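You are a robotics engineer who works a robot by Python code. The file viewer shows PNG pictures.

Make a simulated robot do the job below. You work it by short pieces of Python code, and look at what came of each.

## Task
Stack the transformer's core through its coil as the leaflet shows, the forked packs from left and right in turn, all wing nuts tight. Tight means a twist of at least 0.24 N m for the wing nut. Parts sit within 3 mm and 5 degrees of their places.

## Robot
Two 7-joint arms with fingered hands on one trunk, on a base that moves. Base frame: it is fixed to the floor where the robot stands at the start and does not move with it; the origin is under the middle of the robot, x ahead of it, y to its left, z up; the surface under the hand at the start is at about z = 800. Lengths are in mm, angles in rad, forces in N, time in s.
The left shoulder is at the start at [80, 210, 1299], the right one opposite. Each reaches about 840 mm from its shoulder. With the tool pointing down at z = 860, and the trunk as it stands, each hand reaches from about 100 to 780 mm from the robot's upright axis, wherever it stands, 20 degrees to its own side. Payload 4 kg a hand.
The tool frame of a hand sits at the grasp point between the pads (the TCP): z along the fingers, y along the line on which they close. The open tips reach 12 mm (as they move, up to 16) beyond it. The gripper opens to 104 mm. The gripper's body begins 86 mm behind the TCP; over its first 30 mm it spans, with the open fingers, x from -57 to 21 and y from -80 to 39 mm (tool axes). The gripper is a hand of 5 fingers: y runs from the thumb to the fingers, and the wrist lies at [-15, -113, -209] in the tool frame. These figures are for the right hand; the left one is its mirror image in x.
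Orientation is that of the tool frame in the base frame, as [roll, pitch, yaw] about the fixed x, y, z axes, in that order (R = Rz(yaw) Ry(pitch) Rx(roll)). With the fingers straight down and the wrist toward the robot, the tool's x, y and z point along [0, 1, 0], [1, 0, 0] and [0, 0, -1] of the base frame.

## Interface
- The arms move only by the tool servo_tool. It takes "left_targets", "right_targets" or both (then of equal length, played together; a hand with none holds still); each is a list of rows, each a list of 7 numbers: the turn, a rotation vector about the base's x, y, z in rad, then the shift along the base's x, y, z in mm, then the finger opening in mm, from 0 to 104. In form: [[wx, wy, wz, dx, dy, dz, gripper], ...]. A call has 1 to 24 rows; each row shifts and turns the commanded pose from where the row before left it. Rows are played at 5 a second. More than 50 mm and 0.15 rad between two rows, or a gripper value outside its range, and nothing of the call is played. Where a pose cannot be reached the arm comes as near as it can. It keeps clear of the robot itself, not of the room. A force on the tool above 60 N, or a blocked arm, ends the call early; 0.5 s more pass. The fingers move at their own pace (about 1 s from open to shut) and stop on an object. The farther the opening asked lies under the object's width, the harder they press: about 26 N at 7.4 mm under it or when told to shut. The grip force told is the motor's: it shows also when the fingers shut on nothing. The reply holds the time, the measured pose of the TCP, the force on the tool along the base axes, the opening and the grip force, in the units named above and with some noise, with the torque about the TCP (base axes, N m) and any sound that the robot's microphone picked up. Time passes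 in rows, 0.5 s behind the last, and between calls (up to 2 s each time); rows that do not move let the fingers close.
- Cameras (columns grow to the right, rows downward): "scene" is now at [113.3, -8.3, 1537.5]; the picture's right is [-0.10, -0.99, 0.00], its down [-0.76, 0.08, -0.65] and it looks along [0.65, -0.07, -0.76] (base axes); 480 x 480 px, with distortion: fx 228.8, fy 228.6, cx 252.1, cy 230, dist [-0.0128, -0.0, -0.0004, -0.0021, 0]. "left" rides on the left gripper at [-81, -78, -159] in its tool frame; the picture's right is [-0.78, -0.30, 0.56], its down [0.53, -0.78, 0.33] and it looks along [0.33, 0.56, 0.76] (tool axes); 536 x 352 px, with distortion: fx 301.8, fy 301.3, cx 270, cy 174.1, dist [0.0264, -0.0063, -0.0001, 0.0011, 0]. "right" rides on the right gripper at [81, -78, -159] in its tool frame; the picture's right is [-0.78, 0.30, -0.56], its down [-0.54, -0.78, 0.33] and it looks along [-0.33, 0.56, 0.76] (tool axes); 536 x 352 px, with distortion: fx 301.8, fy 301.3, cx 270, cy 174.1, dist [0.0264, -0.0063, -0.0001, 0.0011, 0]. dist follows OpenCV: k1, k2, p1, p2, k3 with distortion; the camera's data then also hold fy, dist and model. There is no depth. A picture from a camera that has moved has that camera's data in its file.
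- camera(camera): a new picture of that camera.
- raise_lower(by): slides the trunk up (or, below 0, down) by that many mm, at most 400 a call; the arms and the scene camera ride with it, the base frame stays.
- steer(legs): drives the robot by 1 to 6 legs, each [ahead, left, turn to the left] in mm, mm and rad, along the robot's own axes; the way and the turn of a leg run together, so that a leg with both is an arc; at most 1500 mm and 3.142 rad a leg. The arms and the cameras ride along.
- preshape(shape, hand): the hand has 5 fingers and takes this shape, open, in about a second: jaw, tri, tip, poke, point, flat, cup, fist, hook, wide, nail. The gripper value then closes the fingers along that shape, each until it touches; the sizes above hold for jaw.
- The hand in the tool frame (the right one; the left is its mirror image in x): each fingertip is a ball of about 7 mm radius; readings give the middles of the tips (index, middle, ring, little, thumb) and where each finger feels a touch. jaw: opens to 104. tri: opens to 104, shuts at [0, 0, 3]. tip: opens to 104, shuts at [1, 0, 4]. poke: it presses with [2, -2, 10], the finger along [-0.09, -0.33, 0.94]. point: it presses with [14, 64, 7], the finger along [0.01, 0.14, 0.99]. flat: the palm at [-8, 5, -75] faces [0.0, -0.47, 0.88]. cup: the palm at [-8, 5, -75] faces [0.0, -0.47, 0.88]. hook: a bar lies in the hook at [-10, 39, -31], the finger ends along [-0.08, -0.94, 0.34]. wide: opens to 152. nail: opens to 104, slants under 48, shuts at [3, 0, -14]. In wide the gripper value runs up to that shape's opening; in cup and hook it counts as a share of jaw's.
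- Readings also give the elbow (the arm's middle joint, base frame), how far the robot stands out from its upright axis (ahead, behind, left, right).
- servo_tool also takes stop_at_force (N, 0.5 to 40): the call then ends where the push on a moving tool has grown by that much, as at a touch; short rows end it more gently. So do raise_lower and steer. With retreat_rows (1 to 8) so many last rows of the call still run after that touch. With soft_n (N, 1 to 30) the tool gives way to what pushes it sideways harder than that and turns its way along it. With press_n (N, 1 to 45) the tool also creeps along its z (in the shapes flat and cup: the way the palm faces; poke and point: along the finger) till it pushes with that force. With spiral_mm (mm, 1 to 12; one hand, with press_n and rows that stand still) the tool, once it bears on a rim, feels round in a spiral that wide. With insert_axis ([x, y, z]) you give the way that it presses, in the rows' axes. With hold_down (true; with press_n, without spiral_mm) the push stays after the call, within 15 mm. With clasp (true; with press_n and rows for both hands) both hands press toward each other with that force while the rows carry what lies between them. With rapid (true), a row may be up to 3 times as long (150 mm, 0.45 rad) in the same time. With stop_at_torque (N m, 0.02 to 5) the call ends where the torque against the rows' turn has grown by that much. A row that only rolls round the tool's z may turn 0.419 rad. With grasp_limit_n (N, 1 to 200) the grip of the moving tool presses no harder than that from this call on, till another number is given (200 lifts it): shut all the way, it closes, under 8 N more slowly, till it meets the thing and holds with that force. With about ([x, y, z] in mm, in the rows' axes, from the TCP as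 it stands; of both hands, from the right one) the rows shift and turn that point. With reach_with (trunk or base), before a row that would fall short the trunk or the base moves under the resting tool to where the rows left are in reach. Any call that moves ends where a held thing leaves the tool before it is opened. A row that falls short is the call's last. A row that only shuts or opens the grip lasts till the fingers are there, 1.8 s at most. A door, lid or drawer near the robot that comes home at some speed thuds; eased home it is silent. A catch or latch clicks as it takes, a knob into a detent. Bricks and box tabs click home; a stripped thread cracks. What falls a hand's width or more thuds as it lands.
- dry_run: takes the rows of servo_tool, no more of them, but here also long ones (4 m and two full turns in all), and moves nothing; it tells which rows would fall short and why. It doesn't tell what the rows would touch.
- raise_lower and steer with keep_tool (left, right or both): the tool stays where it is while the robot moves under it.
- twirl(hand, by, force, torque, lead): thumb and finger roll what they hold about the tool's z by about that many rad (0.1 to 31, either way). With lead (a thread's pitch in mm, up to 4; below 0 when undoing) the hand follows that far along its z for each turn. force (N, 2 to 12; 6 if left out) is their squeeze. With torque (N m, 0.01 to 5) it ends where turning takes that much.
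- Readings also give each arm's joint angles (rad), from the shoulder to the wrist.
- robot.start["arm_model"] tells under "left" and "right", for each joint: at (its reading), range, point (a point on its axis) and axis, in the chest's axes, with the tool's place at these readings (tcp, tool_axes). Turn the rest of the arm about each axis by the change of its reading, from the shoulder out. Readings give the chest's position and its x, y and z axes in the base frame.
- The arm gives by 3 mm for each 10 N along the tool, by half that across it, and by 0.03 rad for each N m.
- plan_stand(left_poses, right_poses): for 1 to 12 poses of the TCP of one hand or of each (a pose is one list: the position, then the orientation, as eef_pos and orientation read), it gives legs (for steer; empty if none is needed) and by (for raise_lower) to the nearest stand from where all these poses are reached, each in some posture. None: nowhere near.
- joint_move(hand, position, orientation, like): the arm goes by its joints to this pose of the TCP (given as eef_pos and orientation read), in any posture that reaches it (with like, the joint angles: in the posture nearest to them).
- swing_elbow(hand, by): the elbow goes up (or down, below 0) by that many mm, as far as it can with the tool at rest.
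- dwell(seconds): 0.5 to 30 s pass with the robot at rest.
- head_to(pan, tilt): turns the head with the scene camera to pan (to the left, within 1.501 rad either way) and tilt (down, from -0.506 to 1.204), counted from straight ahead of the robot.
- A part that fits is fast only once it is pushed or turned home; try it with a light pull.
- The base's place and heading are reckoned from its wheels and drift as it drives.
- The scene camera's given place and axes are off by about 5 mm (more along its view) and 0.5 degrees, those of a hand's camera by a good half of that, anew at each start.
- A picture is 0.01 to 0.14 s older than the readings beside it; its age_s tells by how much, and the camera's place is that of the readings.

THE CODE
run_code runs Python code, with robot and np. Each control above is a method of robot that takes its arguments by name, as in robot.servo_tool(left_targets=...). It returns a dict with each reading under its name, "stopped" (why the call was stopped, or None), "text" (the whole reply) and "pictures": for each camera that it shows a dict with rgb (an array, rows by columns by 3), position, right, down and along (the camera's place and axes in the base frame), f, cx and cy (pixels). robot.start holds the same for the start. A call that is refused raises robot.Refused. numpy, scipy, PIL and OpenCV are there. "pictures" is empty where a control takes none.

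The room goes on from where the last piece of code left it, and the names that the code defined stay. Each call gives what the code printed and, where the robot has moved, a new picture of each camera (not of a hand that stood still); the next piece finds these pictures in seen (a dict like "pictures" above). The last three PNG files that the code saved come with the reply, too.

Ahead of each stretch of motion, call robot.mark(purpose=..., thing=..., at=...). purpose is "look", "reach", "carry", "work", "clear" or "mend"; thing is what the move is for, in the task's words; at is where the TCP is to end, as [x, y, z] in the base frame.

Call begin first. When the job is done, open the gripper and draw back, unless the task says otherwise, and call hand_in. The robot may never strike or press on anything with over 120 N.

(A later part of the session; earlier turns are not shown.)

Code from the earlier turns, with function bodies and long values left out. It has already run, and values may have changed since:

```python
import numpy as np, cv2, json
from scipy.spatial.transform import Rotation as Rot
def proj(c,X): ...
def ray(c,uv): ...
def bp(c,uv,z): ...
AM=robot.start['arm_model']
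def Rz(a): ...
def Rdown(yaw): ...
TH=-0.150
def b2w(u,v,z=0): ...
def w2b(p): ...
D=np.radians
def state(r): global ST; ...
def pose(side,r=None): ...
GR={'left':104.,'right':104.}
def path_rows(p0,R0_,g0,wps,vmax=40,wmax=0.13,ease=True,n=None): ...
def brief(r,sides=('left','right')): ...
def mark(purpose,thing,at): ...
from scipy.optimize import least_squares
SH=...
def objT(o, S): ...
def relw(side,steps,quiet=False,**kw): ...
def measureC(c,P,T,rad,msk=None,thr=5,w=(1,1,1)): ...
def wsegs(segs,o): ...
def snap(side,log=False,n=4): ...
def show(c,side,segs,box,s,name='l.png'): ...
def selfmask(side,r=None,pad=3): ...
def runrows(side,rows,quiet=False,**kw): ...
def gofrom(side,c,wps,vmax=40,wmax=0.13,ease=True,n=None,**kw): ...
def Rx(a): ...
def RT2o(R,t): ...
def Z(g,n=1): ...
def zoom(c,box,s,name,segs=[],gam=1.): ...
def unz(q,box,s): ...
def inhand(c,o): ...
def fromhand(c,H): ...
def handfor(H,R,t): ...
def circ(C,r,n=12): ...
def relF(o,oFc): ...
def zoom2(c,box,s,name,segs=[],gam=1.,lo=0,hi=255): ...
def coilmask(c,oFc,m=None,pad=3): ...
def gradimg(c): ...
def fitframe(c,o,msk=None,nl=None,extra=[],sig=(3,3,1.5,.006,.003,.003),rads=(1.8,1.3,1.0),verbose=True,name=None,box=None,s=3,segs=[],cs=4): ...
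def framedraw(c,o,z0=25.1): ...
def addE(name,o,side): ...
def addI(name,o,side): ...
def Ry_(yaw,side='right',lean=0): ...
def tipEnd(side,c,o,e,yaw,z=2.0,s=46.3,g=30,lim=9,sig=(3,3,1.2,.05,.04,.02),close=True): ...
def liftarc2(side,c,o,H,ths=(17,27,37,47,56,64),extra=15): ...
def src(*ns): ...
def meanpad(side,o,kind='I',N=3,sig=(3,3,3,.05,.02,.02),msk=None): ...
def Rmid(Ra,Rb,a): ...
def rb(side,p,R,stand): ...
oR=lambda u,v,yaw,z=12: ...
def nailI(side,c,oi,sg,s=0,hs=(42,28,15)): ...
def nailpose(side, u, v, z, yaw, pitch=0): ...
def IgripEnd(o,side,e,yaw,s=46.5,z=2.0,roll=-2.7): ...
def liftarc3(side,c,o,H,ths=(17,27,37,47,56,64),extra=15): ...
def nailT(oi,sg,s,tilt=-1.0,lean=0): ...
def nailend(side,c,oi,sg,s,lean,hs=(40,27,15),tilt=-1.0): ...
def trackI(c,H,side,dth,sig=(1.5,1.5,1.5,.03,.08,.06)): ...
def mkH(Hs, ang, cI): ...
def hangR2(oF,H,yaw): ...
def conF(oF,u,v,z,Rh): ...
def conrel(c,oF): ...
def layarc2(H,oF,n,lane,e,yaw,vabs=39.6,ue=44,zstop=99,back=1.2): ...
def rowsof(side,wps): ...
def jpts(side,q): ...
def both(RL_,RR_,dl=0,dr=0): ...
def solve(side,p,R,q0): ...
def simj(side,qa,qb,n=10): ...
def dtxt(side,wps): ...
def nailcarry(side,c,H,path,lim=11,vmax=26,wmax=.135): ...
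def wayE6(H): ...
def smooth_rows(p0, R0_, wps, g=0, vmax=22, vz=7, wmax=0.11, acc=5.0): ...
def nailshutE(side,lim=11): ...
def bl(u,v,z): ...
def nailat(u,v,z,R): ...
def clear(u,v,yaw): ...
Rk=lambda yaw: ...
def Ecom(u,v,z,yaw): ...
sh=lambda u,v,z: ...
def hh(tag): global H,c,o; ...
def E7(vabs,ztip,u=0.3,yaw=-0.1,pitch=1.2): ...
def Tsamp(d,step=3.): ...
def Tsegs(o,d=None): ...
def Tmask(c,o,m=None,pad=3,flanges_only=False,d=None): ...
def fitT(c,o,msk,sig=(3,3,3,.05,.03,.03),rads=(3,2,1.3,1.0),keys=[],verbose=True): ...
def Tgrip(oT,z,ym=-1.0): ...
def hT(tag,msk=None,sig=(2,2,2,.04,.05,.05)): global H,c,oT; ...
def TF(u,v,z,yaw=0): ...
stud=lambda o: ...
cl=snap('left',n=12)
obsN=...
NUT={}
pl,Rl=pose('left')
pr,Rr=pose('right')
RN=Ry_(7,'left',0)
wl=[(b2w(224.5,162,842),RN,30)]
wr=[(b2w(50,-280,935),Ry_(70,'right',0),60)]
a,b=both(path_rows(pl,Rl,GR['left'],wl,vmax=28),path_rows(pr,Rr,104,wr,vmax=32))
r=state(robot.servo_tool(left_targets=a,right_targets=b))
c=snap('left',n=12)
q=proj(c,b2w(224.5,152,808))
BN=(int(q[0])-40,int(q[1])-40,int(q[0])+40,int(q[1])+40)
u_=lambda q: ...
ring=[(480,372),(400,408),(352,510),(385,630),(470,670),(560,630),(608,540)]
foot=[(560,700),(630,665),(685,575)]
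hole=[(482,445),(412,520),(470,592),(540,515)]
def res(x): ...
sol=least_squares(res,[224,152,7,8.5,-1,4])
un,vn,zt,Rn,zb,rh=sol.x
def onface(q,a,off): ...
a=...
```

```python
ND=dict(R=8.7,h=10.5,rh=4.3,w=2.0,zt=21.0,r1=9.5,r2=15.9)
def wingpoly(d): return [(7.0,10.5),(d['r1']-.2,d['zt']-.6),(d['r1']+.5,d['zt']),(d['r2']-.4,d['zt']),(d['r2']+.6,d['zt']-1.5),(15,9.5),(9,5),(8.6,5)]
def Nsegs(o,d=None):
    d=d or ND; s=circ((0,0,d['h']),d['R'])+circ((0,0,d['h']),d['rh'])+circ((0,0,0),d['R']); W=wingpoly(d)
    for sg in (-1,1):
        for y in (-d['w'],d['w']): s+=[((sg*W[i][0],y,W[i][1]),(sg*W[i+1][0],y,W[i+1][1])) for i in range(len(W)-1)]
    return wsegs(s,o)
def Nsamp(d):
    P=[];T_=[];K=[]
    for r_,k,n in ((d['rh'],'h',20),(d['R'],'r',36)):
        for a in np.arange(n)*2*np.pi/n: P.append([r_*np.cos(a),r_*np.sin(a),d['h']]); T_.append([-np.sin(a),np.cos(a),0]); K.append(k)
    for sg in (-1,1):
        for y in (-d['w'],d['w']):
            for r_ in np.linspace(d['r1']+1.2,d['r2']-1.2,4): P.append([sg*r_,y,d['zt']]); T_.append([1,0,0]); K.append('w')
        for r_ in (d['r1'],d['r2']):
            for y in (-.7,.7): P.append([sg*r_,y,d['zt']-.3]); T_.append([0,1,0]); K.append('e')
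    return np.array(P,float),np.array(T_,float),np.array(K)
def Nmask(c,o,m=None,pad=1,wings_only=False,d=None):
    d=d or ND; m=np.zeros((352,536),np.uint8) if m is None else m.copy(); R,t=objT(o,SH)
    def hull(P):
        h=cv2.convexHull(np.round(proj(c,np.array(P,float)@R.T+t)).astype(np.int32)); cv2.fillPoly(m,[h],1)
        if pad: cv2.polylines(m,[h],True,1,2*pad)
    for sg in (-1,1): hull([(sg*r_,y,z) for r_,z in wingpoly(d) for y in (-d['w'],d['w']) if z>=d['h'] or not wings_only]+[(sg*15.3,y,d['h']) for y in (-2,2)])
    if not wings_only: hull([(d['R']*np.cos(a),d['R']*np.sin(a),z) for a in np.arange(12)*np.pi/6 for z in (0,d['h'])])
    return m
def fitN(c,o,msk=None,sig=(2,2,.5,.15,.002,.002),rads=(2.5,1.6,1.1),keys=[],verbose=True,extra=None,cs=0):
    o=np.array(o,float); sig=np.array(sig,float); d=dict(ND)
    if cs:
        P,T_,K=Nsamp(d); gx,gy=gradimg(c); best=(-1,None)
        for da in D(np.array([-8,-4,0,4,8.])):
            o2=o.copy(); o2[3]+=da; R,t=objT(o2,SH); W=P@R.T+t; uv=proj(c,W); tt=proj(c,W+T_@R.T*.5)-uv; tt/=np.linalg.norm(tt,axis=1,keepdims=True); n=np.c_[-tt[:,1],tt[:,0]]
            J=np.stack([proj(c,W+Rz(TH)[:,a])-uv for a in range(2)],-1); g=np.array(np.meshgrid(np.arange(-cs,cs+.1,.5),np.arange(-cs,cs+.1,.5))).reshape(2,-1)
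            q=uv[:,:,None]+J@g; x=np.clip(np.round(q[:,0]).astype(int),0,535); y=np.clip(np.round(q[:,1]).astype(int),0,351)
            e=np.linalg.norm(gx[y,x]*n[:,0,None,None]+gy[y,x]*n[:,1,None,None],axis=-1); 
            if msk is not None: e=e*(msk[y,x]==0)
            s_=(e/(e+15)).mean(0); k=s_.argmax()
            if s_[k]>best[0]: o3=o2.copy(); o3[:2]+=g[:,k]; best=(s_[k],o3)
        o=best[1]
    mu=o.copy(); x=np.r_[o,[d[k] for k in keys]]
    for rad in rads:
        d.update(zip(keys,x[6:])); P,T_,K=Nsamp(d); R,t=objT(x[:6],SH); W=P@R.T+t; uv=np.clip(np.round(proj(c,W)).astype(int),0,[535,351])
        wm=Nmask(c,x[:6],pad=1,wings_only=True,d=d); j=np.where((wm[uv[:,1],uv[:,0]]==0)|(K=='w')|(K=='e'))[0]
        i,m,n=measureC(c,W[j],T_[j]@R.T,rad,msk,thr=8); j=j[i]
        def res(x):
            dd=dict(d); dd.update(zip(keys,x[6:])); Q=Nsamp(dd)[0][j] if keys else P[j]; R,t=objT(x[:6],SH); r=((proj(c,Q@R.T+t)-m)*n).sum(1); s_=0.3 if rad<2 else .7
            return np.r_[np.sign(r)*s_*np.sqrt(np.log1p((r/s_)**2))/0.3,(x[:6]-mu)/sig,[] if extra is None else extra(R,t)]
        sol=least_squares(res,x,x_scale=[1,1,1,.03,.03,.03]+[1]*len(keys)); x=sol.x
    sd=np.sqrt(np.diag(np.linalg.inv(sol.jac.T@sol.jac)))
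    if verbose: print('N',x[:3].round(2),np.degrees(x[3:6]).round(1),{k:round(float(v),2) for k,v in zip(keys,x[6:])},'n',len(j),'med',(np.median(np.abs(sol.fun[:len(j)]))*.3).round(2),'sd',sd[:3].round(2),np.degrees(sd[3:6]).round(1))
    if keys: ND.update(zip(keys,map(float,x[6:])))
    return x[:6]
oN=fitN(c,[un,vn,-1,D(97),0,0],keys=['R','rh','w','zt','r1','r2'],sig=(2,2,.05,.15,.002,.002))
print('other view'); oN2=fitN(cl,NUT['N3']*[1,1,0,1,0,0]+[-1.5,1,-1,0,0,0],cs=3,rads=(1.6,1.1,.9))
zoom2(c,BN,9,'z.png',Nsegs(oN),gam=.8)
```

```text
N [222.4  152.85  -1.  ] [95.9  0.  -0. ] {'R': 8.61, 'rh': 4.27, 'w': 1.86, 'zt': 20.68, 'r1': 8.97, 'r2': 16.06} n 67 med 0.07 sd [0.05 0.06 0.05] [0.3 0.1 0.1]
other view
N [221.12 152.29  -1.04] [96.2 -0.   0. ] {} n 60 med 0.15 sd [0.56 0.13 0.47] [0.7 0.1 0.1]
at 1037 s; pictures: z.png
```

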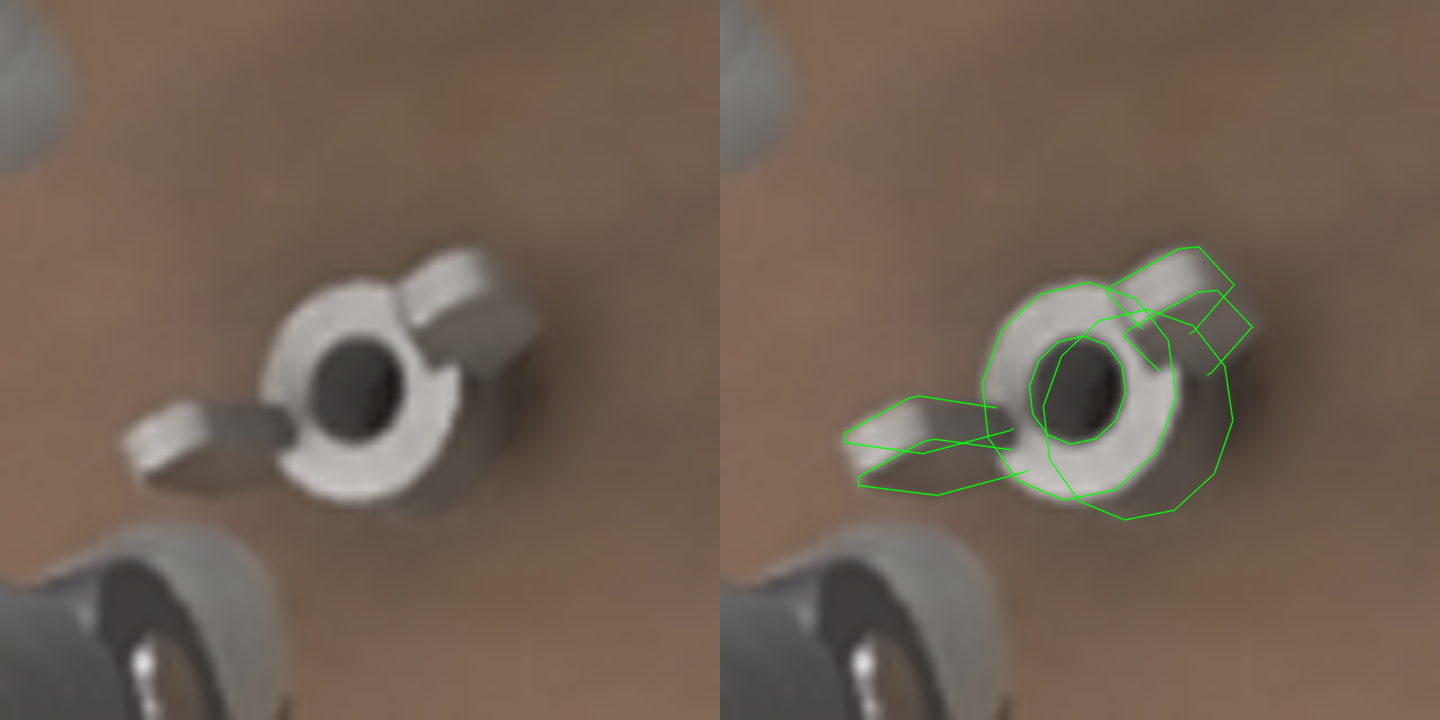

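```python
NP=np.array([-1.0,0.5,3.8])
def Ngrip(o,yaw,r_=12.3,z=15.7,roll=-2.7):
    R,t=objT(o,SH); best=None
    for k in (0,1):
        Rk=R@Rz(k*np.pi); Rg=Rk@Rdown(-np.pi/2); y=Rg[:,1]; d=abs((np.degrees(np.arctan2(y[1],y[0])-TH)-yaw+180)%360-180)
        if best is None or d<best[0]: best=(d,Rk,Rg)
    _,Rk,Rg=best; Rg=Rg@Rx(D(roll)); return Rk@np.array([r_,0,z])+t-Rg@NP,Rg,RT2o(Rk,t)
def nbox(c,o,h=40):
    q=proj(c,objT(o,SH)[1]+[0,0,10]); x=int(np.clip(q[0],h,536-h)); y=int(np.clip(q[1],h,352-h)); return (x-h,y-h,x+h,y+h)
def tipmask(side='left'): return selfmask(side,pad=0)
pg,Rg,oN=Ngrip(oN,6); print(Rg[:,0],objT(oN,SH)[0][:,0])
r=gofrom('left',c,[(pg+[0,0,14],Rg,16),(pg+[0,0,0.3],Rg,16)],vmax=6,stop_at_force=3); print(r['left_fingertips'][0],r['left_fingertips'][4])
c=snap('left',n=8); oN=fitN(c,oN,tipmask(),cs=2); H=inhand(c,oN); print('pinch in nut',H[0].T@(NP-H[1]))
zoom2(c,nbox(c,oN),9,'z.png',Nsegs(oN),gam=.8)
```

```text
[0.05 1.   0.  ] [0.05 1.   0.  ]
left p [948.9 -13.6 818.4] bench [220.54 166.22 818.4 ] yaw 5.74 zaxis [ 0.05 -0.   -1.  ] F [0.1, 0.6, -0.3] M [-0.01, 0.03, 0.0] w 16.7 gf 0.0
t 1038.4 stopped: None ["left joints allow a turn about the tool's z of: [2.618, -1.571]", 'stops so far: 1']
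[-0.1, 14.7, 4.0] [-0.3, -16.0, 2.7]
N [221.82 153.51  -1.64] [96.  0. -0.] {} n 66 med 0.12 sd [0.21 0.2  0.4 ] [0.3 0.1 0.1]
pinch in nut [13.53 -0.97 15.64]
at 1038 s; pictures: scene, left, z.png
```

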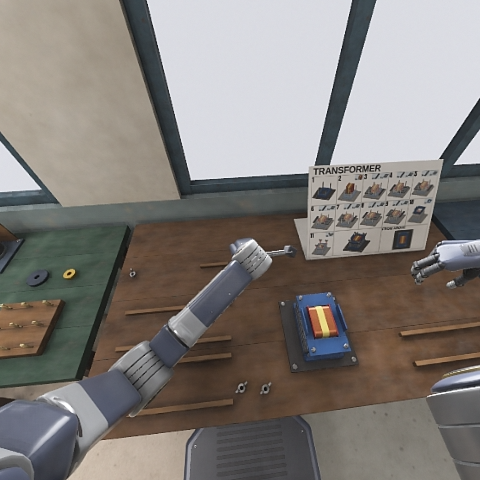

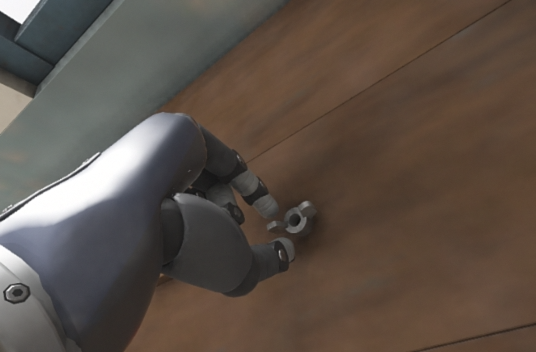

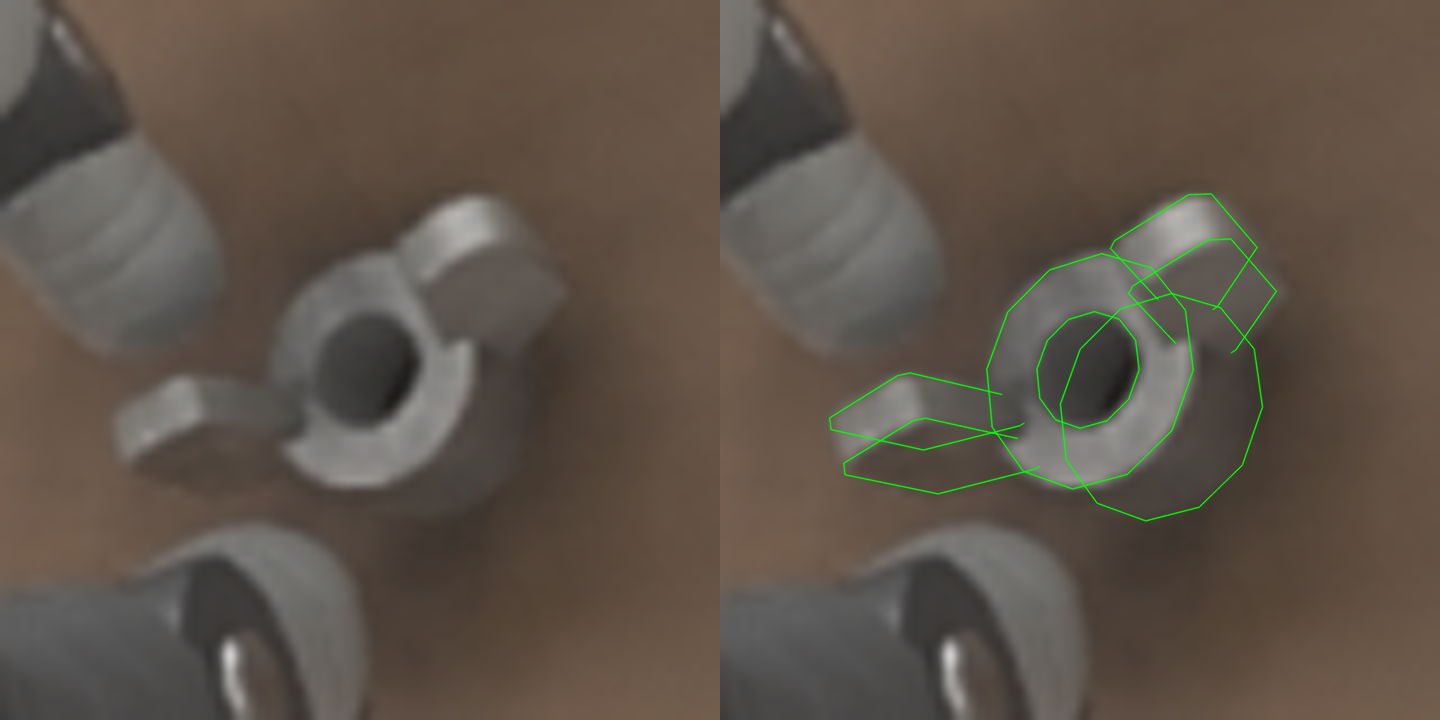

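```python
def hN(tag,sig=(1.5,1.5,1.5,.15,.12,.12),msk=None,name='z.png',cs=0):
    global c,oN,H
    c=snap('left',n=8); o0=fromhand(c,H); pz0=H[0].T@(NP-H[1]); pw=c['hp']+c['hR']@NP
    ex=lambda R,t: (R.T@(pw-t)-[pz0[0],0,pz0[2]])/[1.2,.7,.8]
    oN=fitN(c,o0,tipmask() if msk is None else msk,sig=sig,extra=ex,cs=cs); H=inhand(c,oN)
    print(tag,'t',ST['clock'],'pinch',(H[0].T@(NP-H[1])).round(2),'rot in hand',np.degrees(Rot.from_matrix(H[0]@np.diag([1,-1,-1.])).as_rotvec()).round(1),'w',ST['left_gripper_width'],ST['left_gripper_force'],'F',ST['left_ft_force'],ST['left_moment'],ST.get('left_touch'))
    if name: zoom2(c,nbox(c,oN),9,name,Nsegs(oN),gam=.8)
d=Ngrip(oN,6)[0]-c['hp']
r=runrows('left',[[0,0,0,*map(float,d),16.],[0,0,0,0,0,0,0.]],grasp_limit_n=13,quiet=True)
if r['left_gripper_force']<8: r=runrows('left',Z(0,1),quiet=True)
c=snap('left'); H=inhand(c,oN); hN('shut',name='z1.png',cs=2)
mark('carry','wing nut',c['hp']+[0,0,10])
r=relw('left',[(0,0,3),(0,0,7)],quiet=True); hN('lifted')
```

```text
N [218.76 150.48  -1.77] [90.4  3.2  3.6] {} n 32 med 0.14 sd [0.4  0.44 0.65] [1.1 0.8 1. ]
shut t 1040.1 pinch [12.81 -1.01 16.34] rot in hand [ 6.  -3.5  5.3] w 1.6 13.3 F [0.4, 0.2, 0.4] [0.0, -0.01, 0.01] [[-2.2, 3.9, 3.1], None, None, None, [-0.7, -0.3, 2.9]]
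N [219.53 151.17   7.16] [94.9  5.6 -1.8] {} n 38 med 0.17 sd [0.41 0.39 0.64] [1.3 1.  0.8]
lifted t 1041.0 pinch [12.54 -0.85 16.18] rot in hand [8.1 2.1 0.9] w 1.6 13.2 F [0.3, -0.3, -0.1] [-0.01, 0.02, -0.02] [[-1.9, 2.9, 3.0], None, None, None, [-1.0, -1.5, 2.6]]
at 1041 s; pictures: scene, left, z1.png, z.png
```

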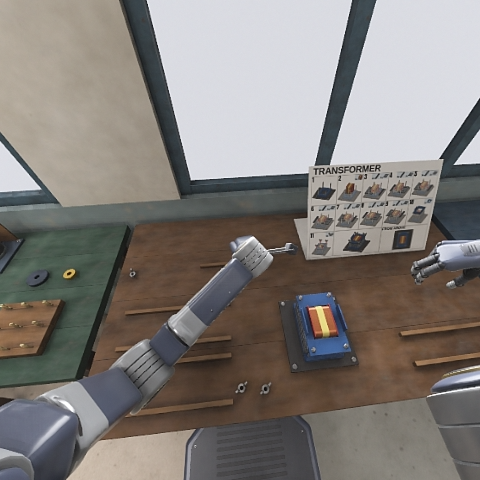

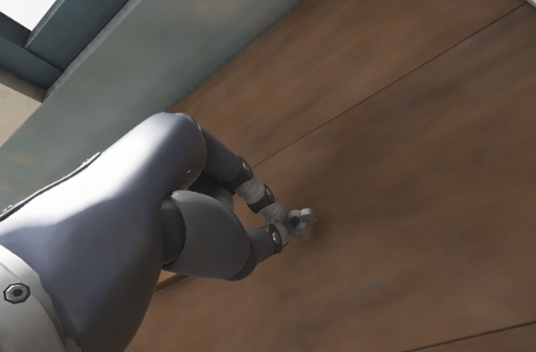

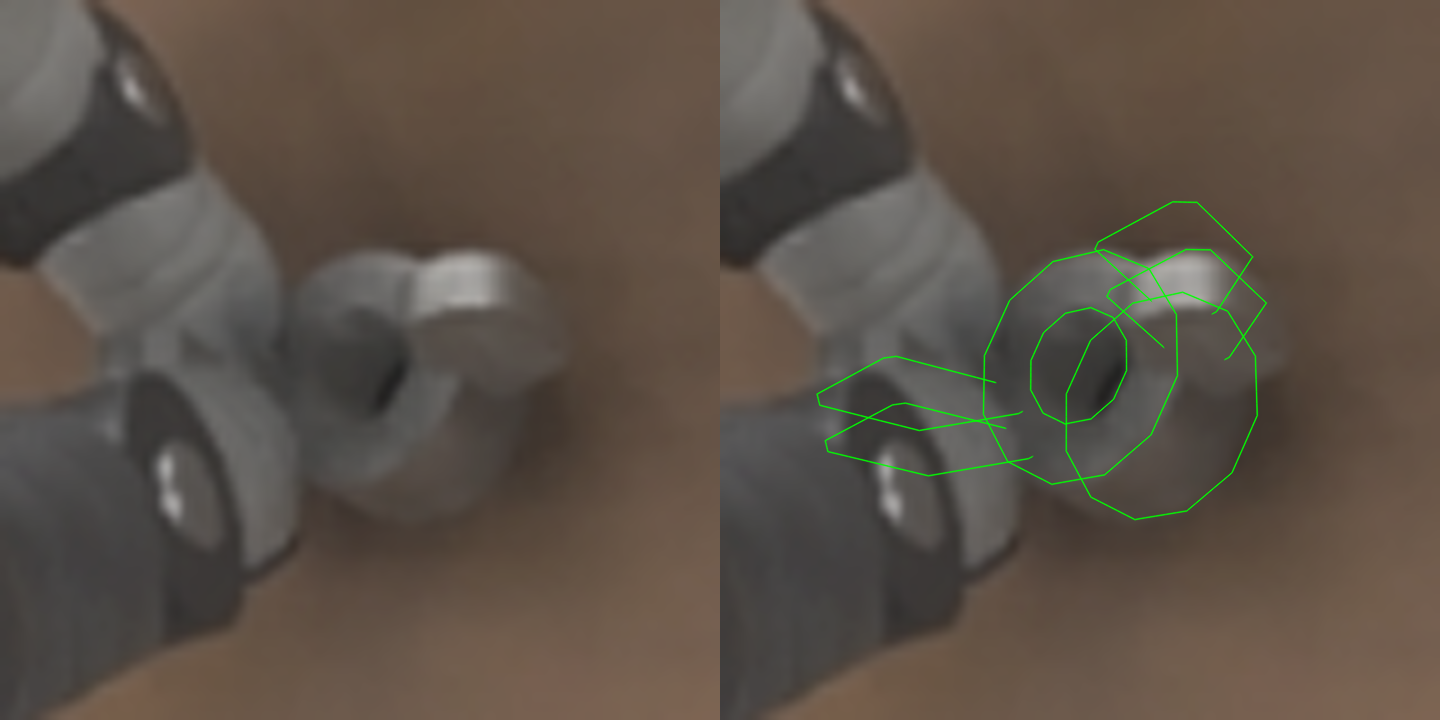

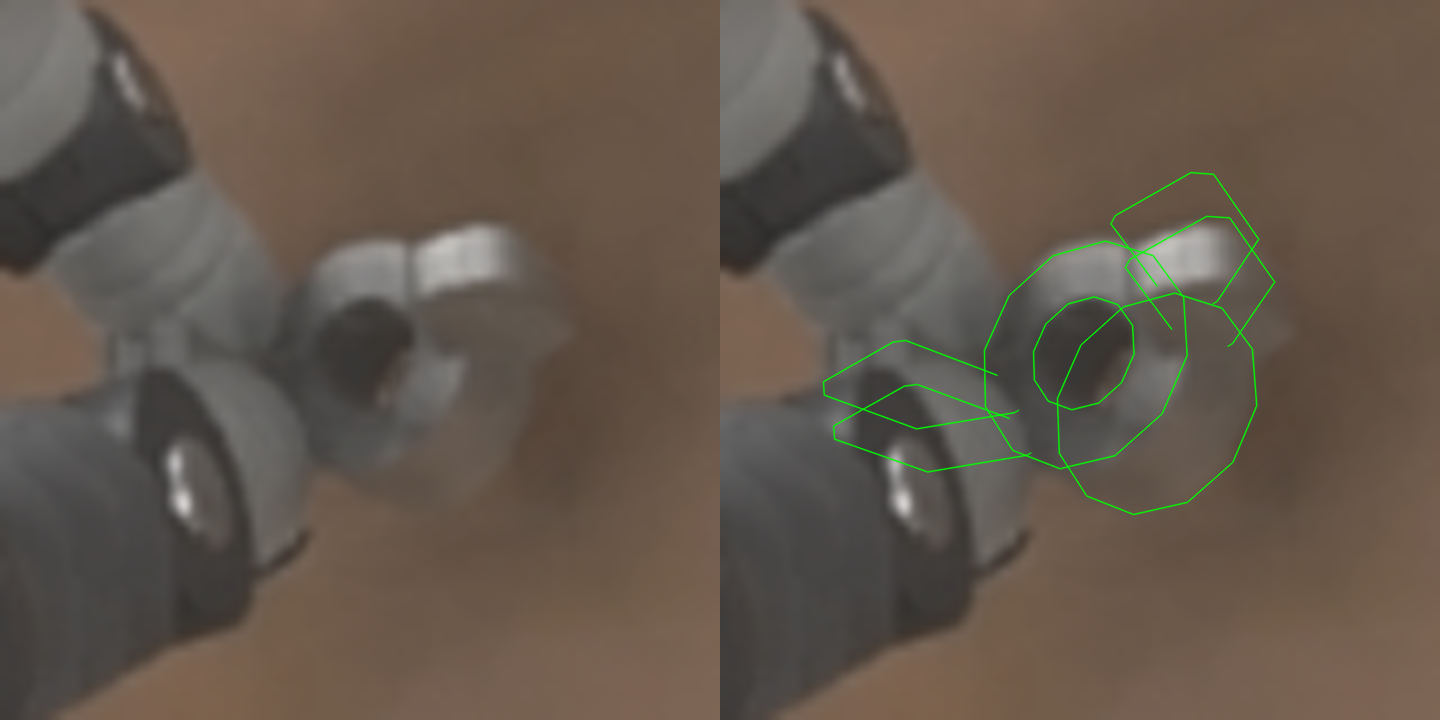

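```python
c=snap('left',n=16); B=nbox(c,oN); zoom2(c,B,9,'z1.png',[],lo=35,hi=170,gam=.8); print(B)
pw=c['hp']+c['hR']@NP
for da in (-12,-18,-24,-30):
    o0=np.array([219.8,151,7.6,D(96+da),0,0])
    ex=lambda R,t: (R.T@(pw-t)-[12.5,0,16])/[2,2.5,.8]
    o_=fitN(c,o0,tipmask(),sig=(1.5,1.5,1.,.15,.12,.12),extra=ex,rads=(2,1.5,1.1)); print(objT(o_,SH)[0].T@(pw-objT(o_,SH)[1]))
    if da==-18: ob=o_
zoom2(c,B,9,'z.png',Nsegs(ob),lo=35,hi=170,gam=.8)
```

```text
(254, 183, 334, 263)
N [219.69 151.08   7.4 ] [81.1  3.6 -0.4] {} n 38 med 0.08 sd [0.37 0.34 0.58] [1.  0.9 0.5]
[12.44  1.68 16.02]
N [219.8  151.07   7.39] [66.5  2.9  0.3] {} n 33 med 0.09 sd [0.38 0.35 0.58] [1.2 1.2 0.8]
[11.65  4.68 16.03]
N [219.67 150.48   7.72] [66.2  1.6  2.7] {} n 29 med 0.12 sd [0.38 0.44 0.6 ] [1.2 1.3 1.3]
[11.54  4.51 16.29]
N [219.59 150.63   7.74] [61.3  1.9  2.8] {} n 28 med 0.07 sd [0.38 0.45 0.61] [1.1 1.1 1.3]
[11.05  5.46 16.21]
at 1041 s; pictures: z1.png, z.png
```

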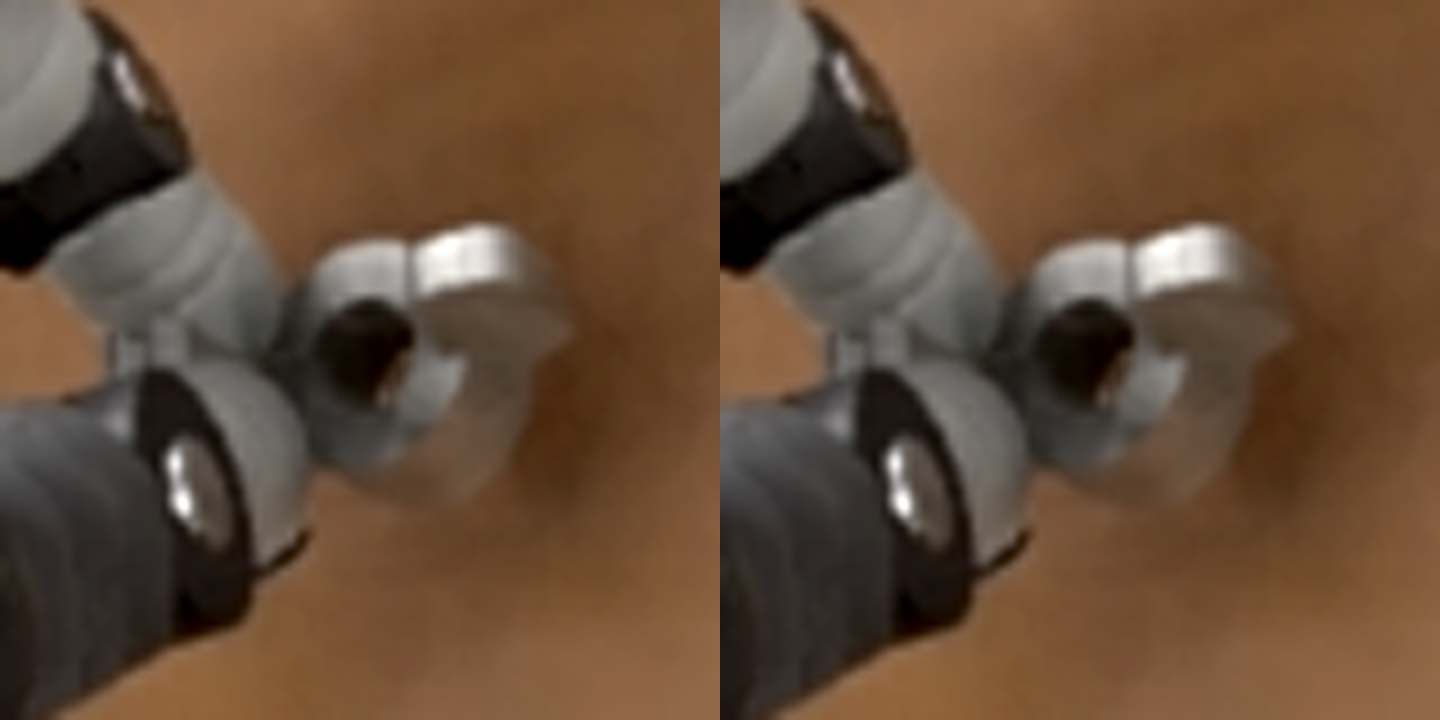

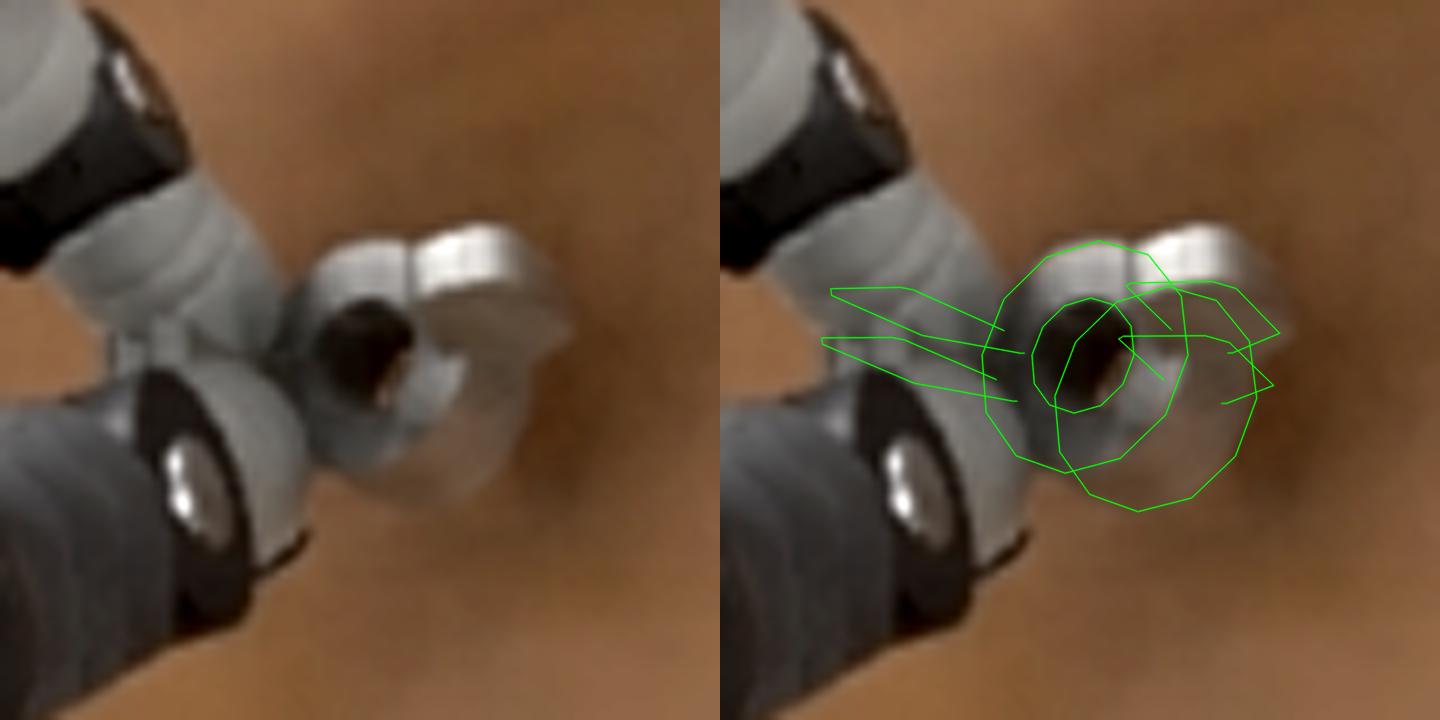

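```python
ex=lambda R,t: (R.T@(pw-t)-[12.5,1.2,16])/[2,1.5,.8]
oN=fitN(c,np.array([219.7,151.1,7.4,D(81),D(3),0]),tipmask(),sig=(1.5,1.5,1.,.15,.12,.12),extra=ex,rads=(1.5,1.1,1.)); H=inhand(c,oN)
zoom2(c,B,9,'z.png',Nsegs(oN),lo=35,hi=170,gam=.8)
oFL=np.array([0.8,6.8,-1.0,D(.55),0,0])
def NF(su,sv,z,yaw,du=0,dv=0,oF=None):
    # the hand's pose with the nut upright over a stud, its foot at z, the hand at about that yaw
    RF,tF=objT(oFL if oF is None else oF,SH); a=np.arctan2(H[0][0,1]*-1,H[0][1,1]*-1)
    Rn0=Rdown(0)@H[0]; a=np.arctan2(Rn0[1,0],Rn0[0,0])
    return handfor(H,RF@Rz(a+D(yaw)),RF@np.array([su*62.15+du,sv*38+dv,z])+tF)
for su,sv in ((1,1),(1,-1),(-1,-1),(-1,1)):
    for y0 in (30,0):
        w=[(*NF(su,sv,110,y0),0),(*NF(su,sv,86,y0),0)]+[(*NF(su,sv,86,y),0) for y in range(y0-30,-271,-30)]
        print(su,sv,y0,dtxt('left',w))
```

```text
N [219.71 151.1    7.34] [81.   3.7 -0.4] {} n 38 med 0.08 sd [0.37 0.34 0.58] [0.9 0.9 0.5]
1 1 30 left hand would fall short: row 10, 11, 12 (row 10: joint 4, 6 at its end (1 is at the shoulder); short by 3.0 mm and 0.279 rad; another posture of the arm reaches the la
1 1 0 left hand would fall short: row 9, 10, 11 (row 9: joint 4, 6 at its end (1 is at the shoulder); short by 4.0 mm and 0.401 rad; another posture of the arm reaches the last
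1 -1 30 left hand would fall short: row 9, 10, 11, 12 (row 9: joint 4 at its end (1 is at the shoulder); short by 5.0 mm and 0.454 rad; no clear posture reaches the last pose fro
1 -1 0 left hand would fall short: row 8, 9, 10, 11 (row 8: joint 4 at its end (1 is at the shoulder); short by 5.0 mm and 0.454 rad; no clear posture reaches the last pose from
-1 -1 30 left hand would fall short: row 1, 2, 3, 10, 11, 12 (row 1: the arm would meet the other arm; short by 33.0 mm and 0.035 rad; no clear posture reaches the last pose from 
-1 -1 0 left hand would fall short: row 9, 10, 11 (row 9: joint 4 at its end (1 is at the shoulder); short by 2.0 mm and 0.209 rad; no clear posture reaches the last pose from he
-1 1 30 left hand would fall short: row 1 (row 1: joint 1, 6 at its end (1 is at the shoulder); short by 7.0 mm and 0.017 rad; another posture of the arm reaches the last pose; w
-1 1 0 every row is in reach
at 1041 s; pictures: scene, z.png
```

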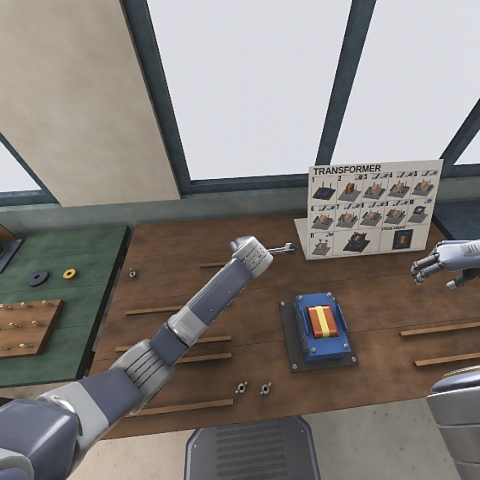

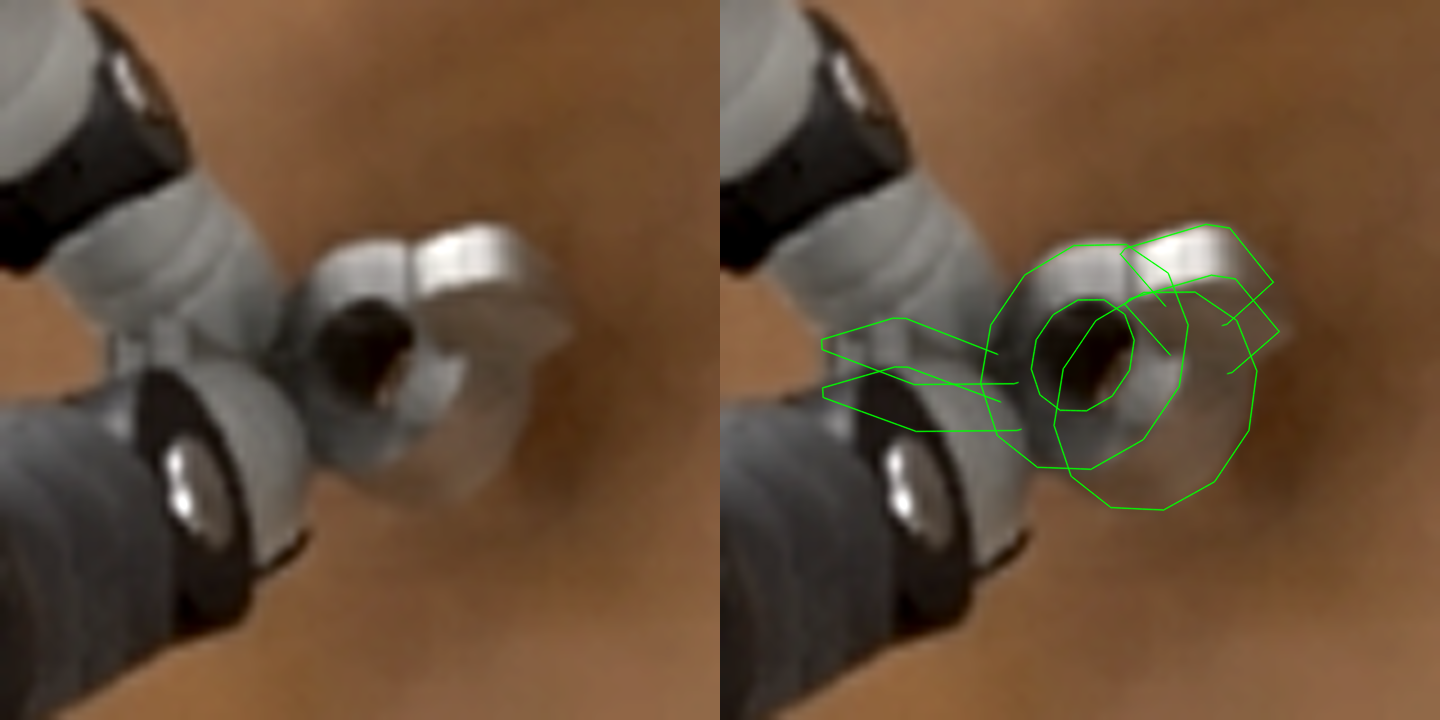

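```python
S=(1,1); Y0=15
w=[(c['hp']+[0,0,14],c['hR'],0),(*NF(*S,99,Y0,du=30,dv=20),0),(*NF(*S,97,Y0),0),(*NF(*S,91.5,Y0),0)]
rows=smooth_rows(c['hp'],c['hR'],w,0,vmax=24,vz=12,wmax=.1,acc=6.); print(len(rows))
mark('carry','wing nut',NF(*S,85,Y0)[0])
r=runrows('left',rows)
c=snap('left',n=12); oN=fromhand(c,H); oT=RT2o(objT(oFL,SH)[0],objT(oFL,SH)[0]@np.array([0,-1.2,68])+objT(oFL,SH)[1])
show(c,'left',Tsegs(oT)+framedraw(c,oFL)+Nsegs(oN),(136,0,536,352),3)
```

```text
12
left p [773.4 -94.4 911.4] bench [ 59.08  60.1  911.4 ] yaw 15.18 zaxis [ 0.11 -0.01 -0.99] F [-0.8, -0.7, 0.0] M [0.0, 0.02, 0.0] w 1.6 gf 13.0
t 1043.9 stopped: None ['left_touch: [[-2.5, 2.7, 2.9], -, -, -, [-2.9, -1.0, 2.8]]', "left joints allow a turn about the tool's z of: [4.538, -2.094]", 'stops so far: 1']
at 1044 s; pictures: scene, left, l.png
```

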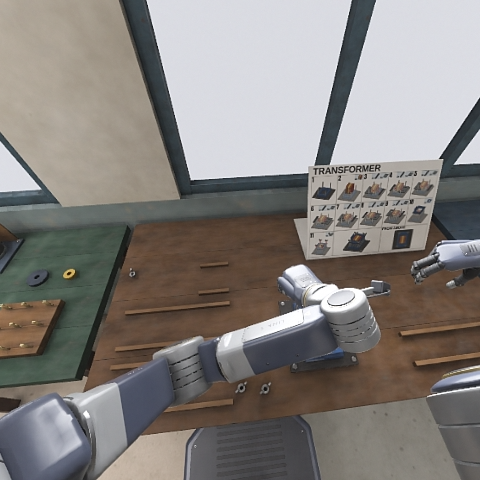

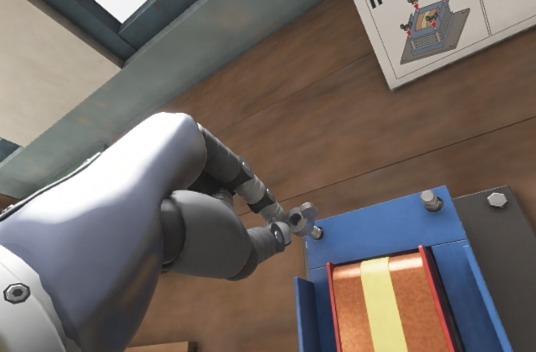

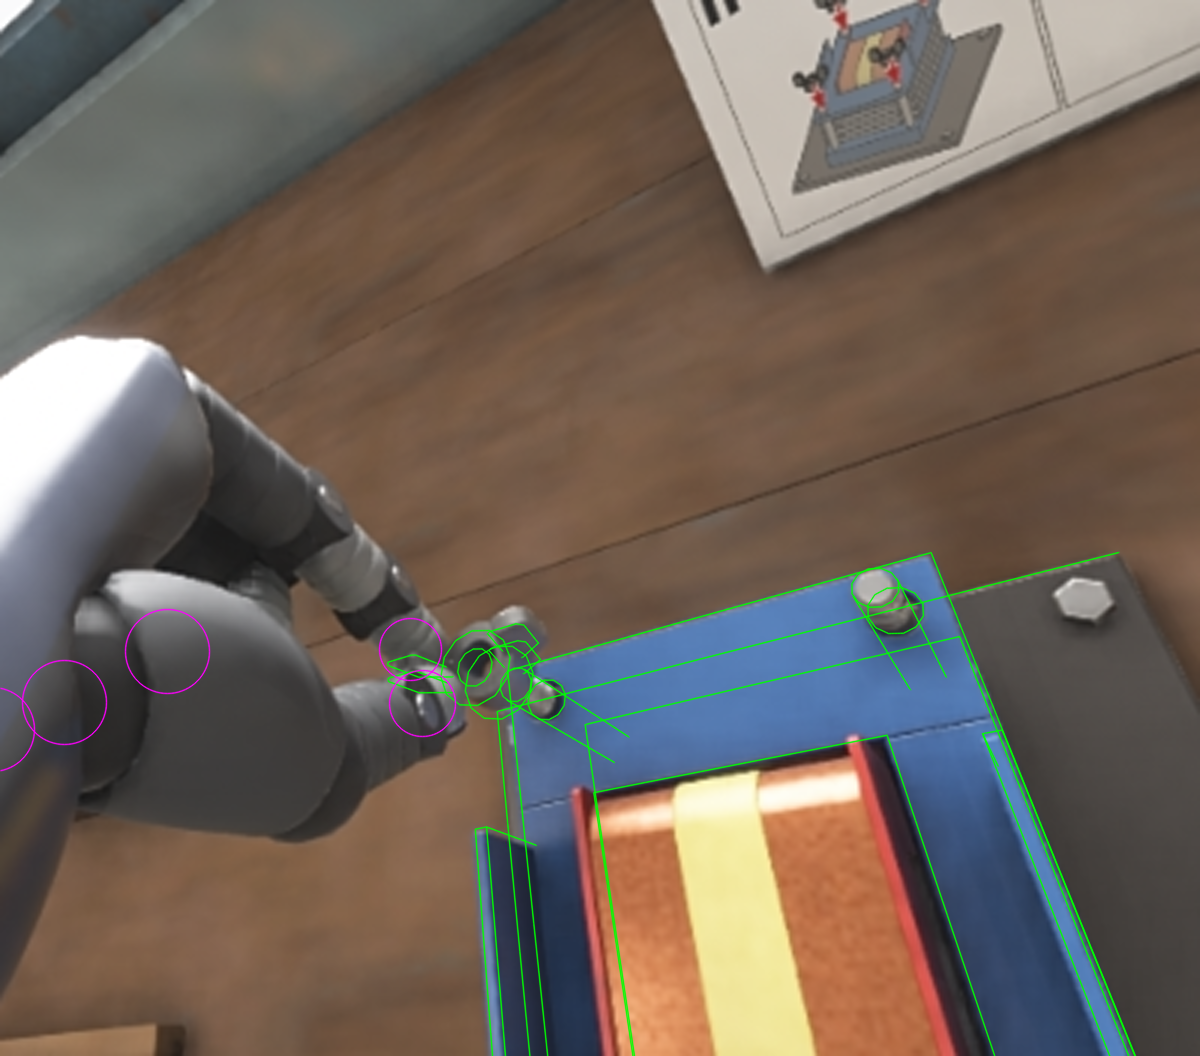

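```python
def fitNs(c,o0,msk,yaws=(-18,-12,-6,0,6,12,18),pz=(12.4,16),verbose=True,sy=1.8):
    pw=c['hp']+c['hR']@NP; ex=lambda R,t: (R.T@(pw-t)-[pz[0],0.3,pz[1]])/[1.5,sy,.8]; out=[]
    for a in yaws:
        R,t=objT(o0,SH); pl_=R.T@(pw-t); R2=R@Rz(D(a))
        for k in (0,1):
            t2=t if k==0 else pw-R2@pl_
            try: o_=fitN(c,RT2o(R2,t2),msk,sig=(1.5,1.5,1.2,.12,.1,.1),extra=ex,rads=(2.2,1.5,1.1),verbose=False)
            except Exception: continue
            out.append((scoreN(c,o_,msk),o_))
    out.sort(key=lambda x:-x[0])
    if verbose:
        for s_,o_ in out[:3]: print(round(s_,1),o_[:3].round(2),np.degrees(o_[3:]).round(1),(objT(o_,SH)[0].T@(pw-objT(o_,SH)[1])).round(1))
    return out[0][1]
def scoreN(c,o,msk):
    P,T_,K=Nsamp(ND); R,t=objT(o,SH); W=P@R.T+t; uv=np.clip(np.round(proj(c,W)).astype(int),0,[535,351]); wm=Nmask(c,o,pad=1,wings_only=True)
    j=np.where((wm[uv[:,1],uv[:,0]]==0)|(K=='w')|(K=='e'))[0]; i,m,n=measureC(c,W[j],T_[j]@R.T,1.1,msk,thr=8); r=((proj(c,W[j][i])-m)*n).sum(1)
    return (np.exp(-(r/.35)**2)*np.where((K[j][i]=='w')|(K[j][i]=='e'),1.5,1)).sum()
m0=Nmask(c,oN,selfmask('left'),pad=6)
oT=fitT(c,oT,coilmask(c,oFL,m0,pad=1),sig=(2,2,1.5,.02,.006,.006))
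oFL=fitframe(c,oFL,Tmask(c,oT,m0),nl=8,cs=0,sig=(2,2,1,.004,.003,.003)); print('T rel',relF(oT,oFL))
oN=fitNs(c,oN,tipmask()); H=inhand(c,oN); print('nut rel',relF(oN,oFL))
B=nbox(c,oN); zoom2(c,B,9,'z.png',Nsegs(oN)+stud(oFL)+Tsegs(oT),gam=.8)
q=proj(c,objT(oFL,SH)[0]@np.array([62.15,-38,80])+objT(oFL,SH)[1]); B2=(int(q[0])-20,int(q[1])-20,int(q[0])+20,int(q[1])+20); zoom2(c,B2,16,'z1.png',stud(oFL)+Tsegs(oT),gam=.8)
```

```text
T [ 0.64  6.18 66.9 ] [ 0.38  0.06 -0.04] {} n 95 med 0.14 sd [0.13 0.08 0.21] [0.07 0.15 0.25]
frame [ 0.88  6.55 -0.98] [0.59 0.   0.  ] n 16 / 18 med 0.14 sd [0.51 0.34 0.98]
T rel [-0.24 -0.37 67.89 -0.22 -0.04  0.06]
36.5 [63.7  45.92 89.54] [98.3  0.3 -0.1] [13.7  1.6 16.3]
36.2 [63.64 45.9  89.64] [98.6  0.3 -0.2] [13.7  1.5 16.2]
35.8 [63.56 45.94 89.75] [98.7  0.4 -0.5] [13.8  1.4 16. ]
nut rel [63.22 38.72 90.53 97.76 -0.12  0.32]
at 1044 s; pictures: z.png, z1.png
```

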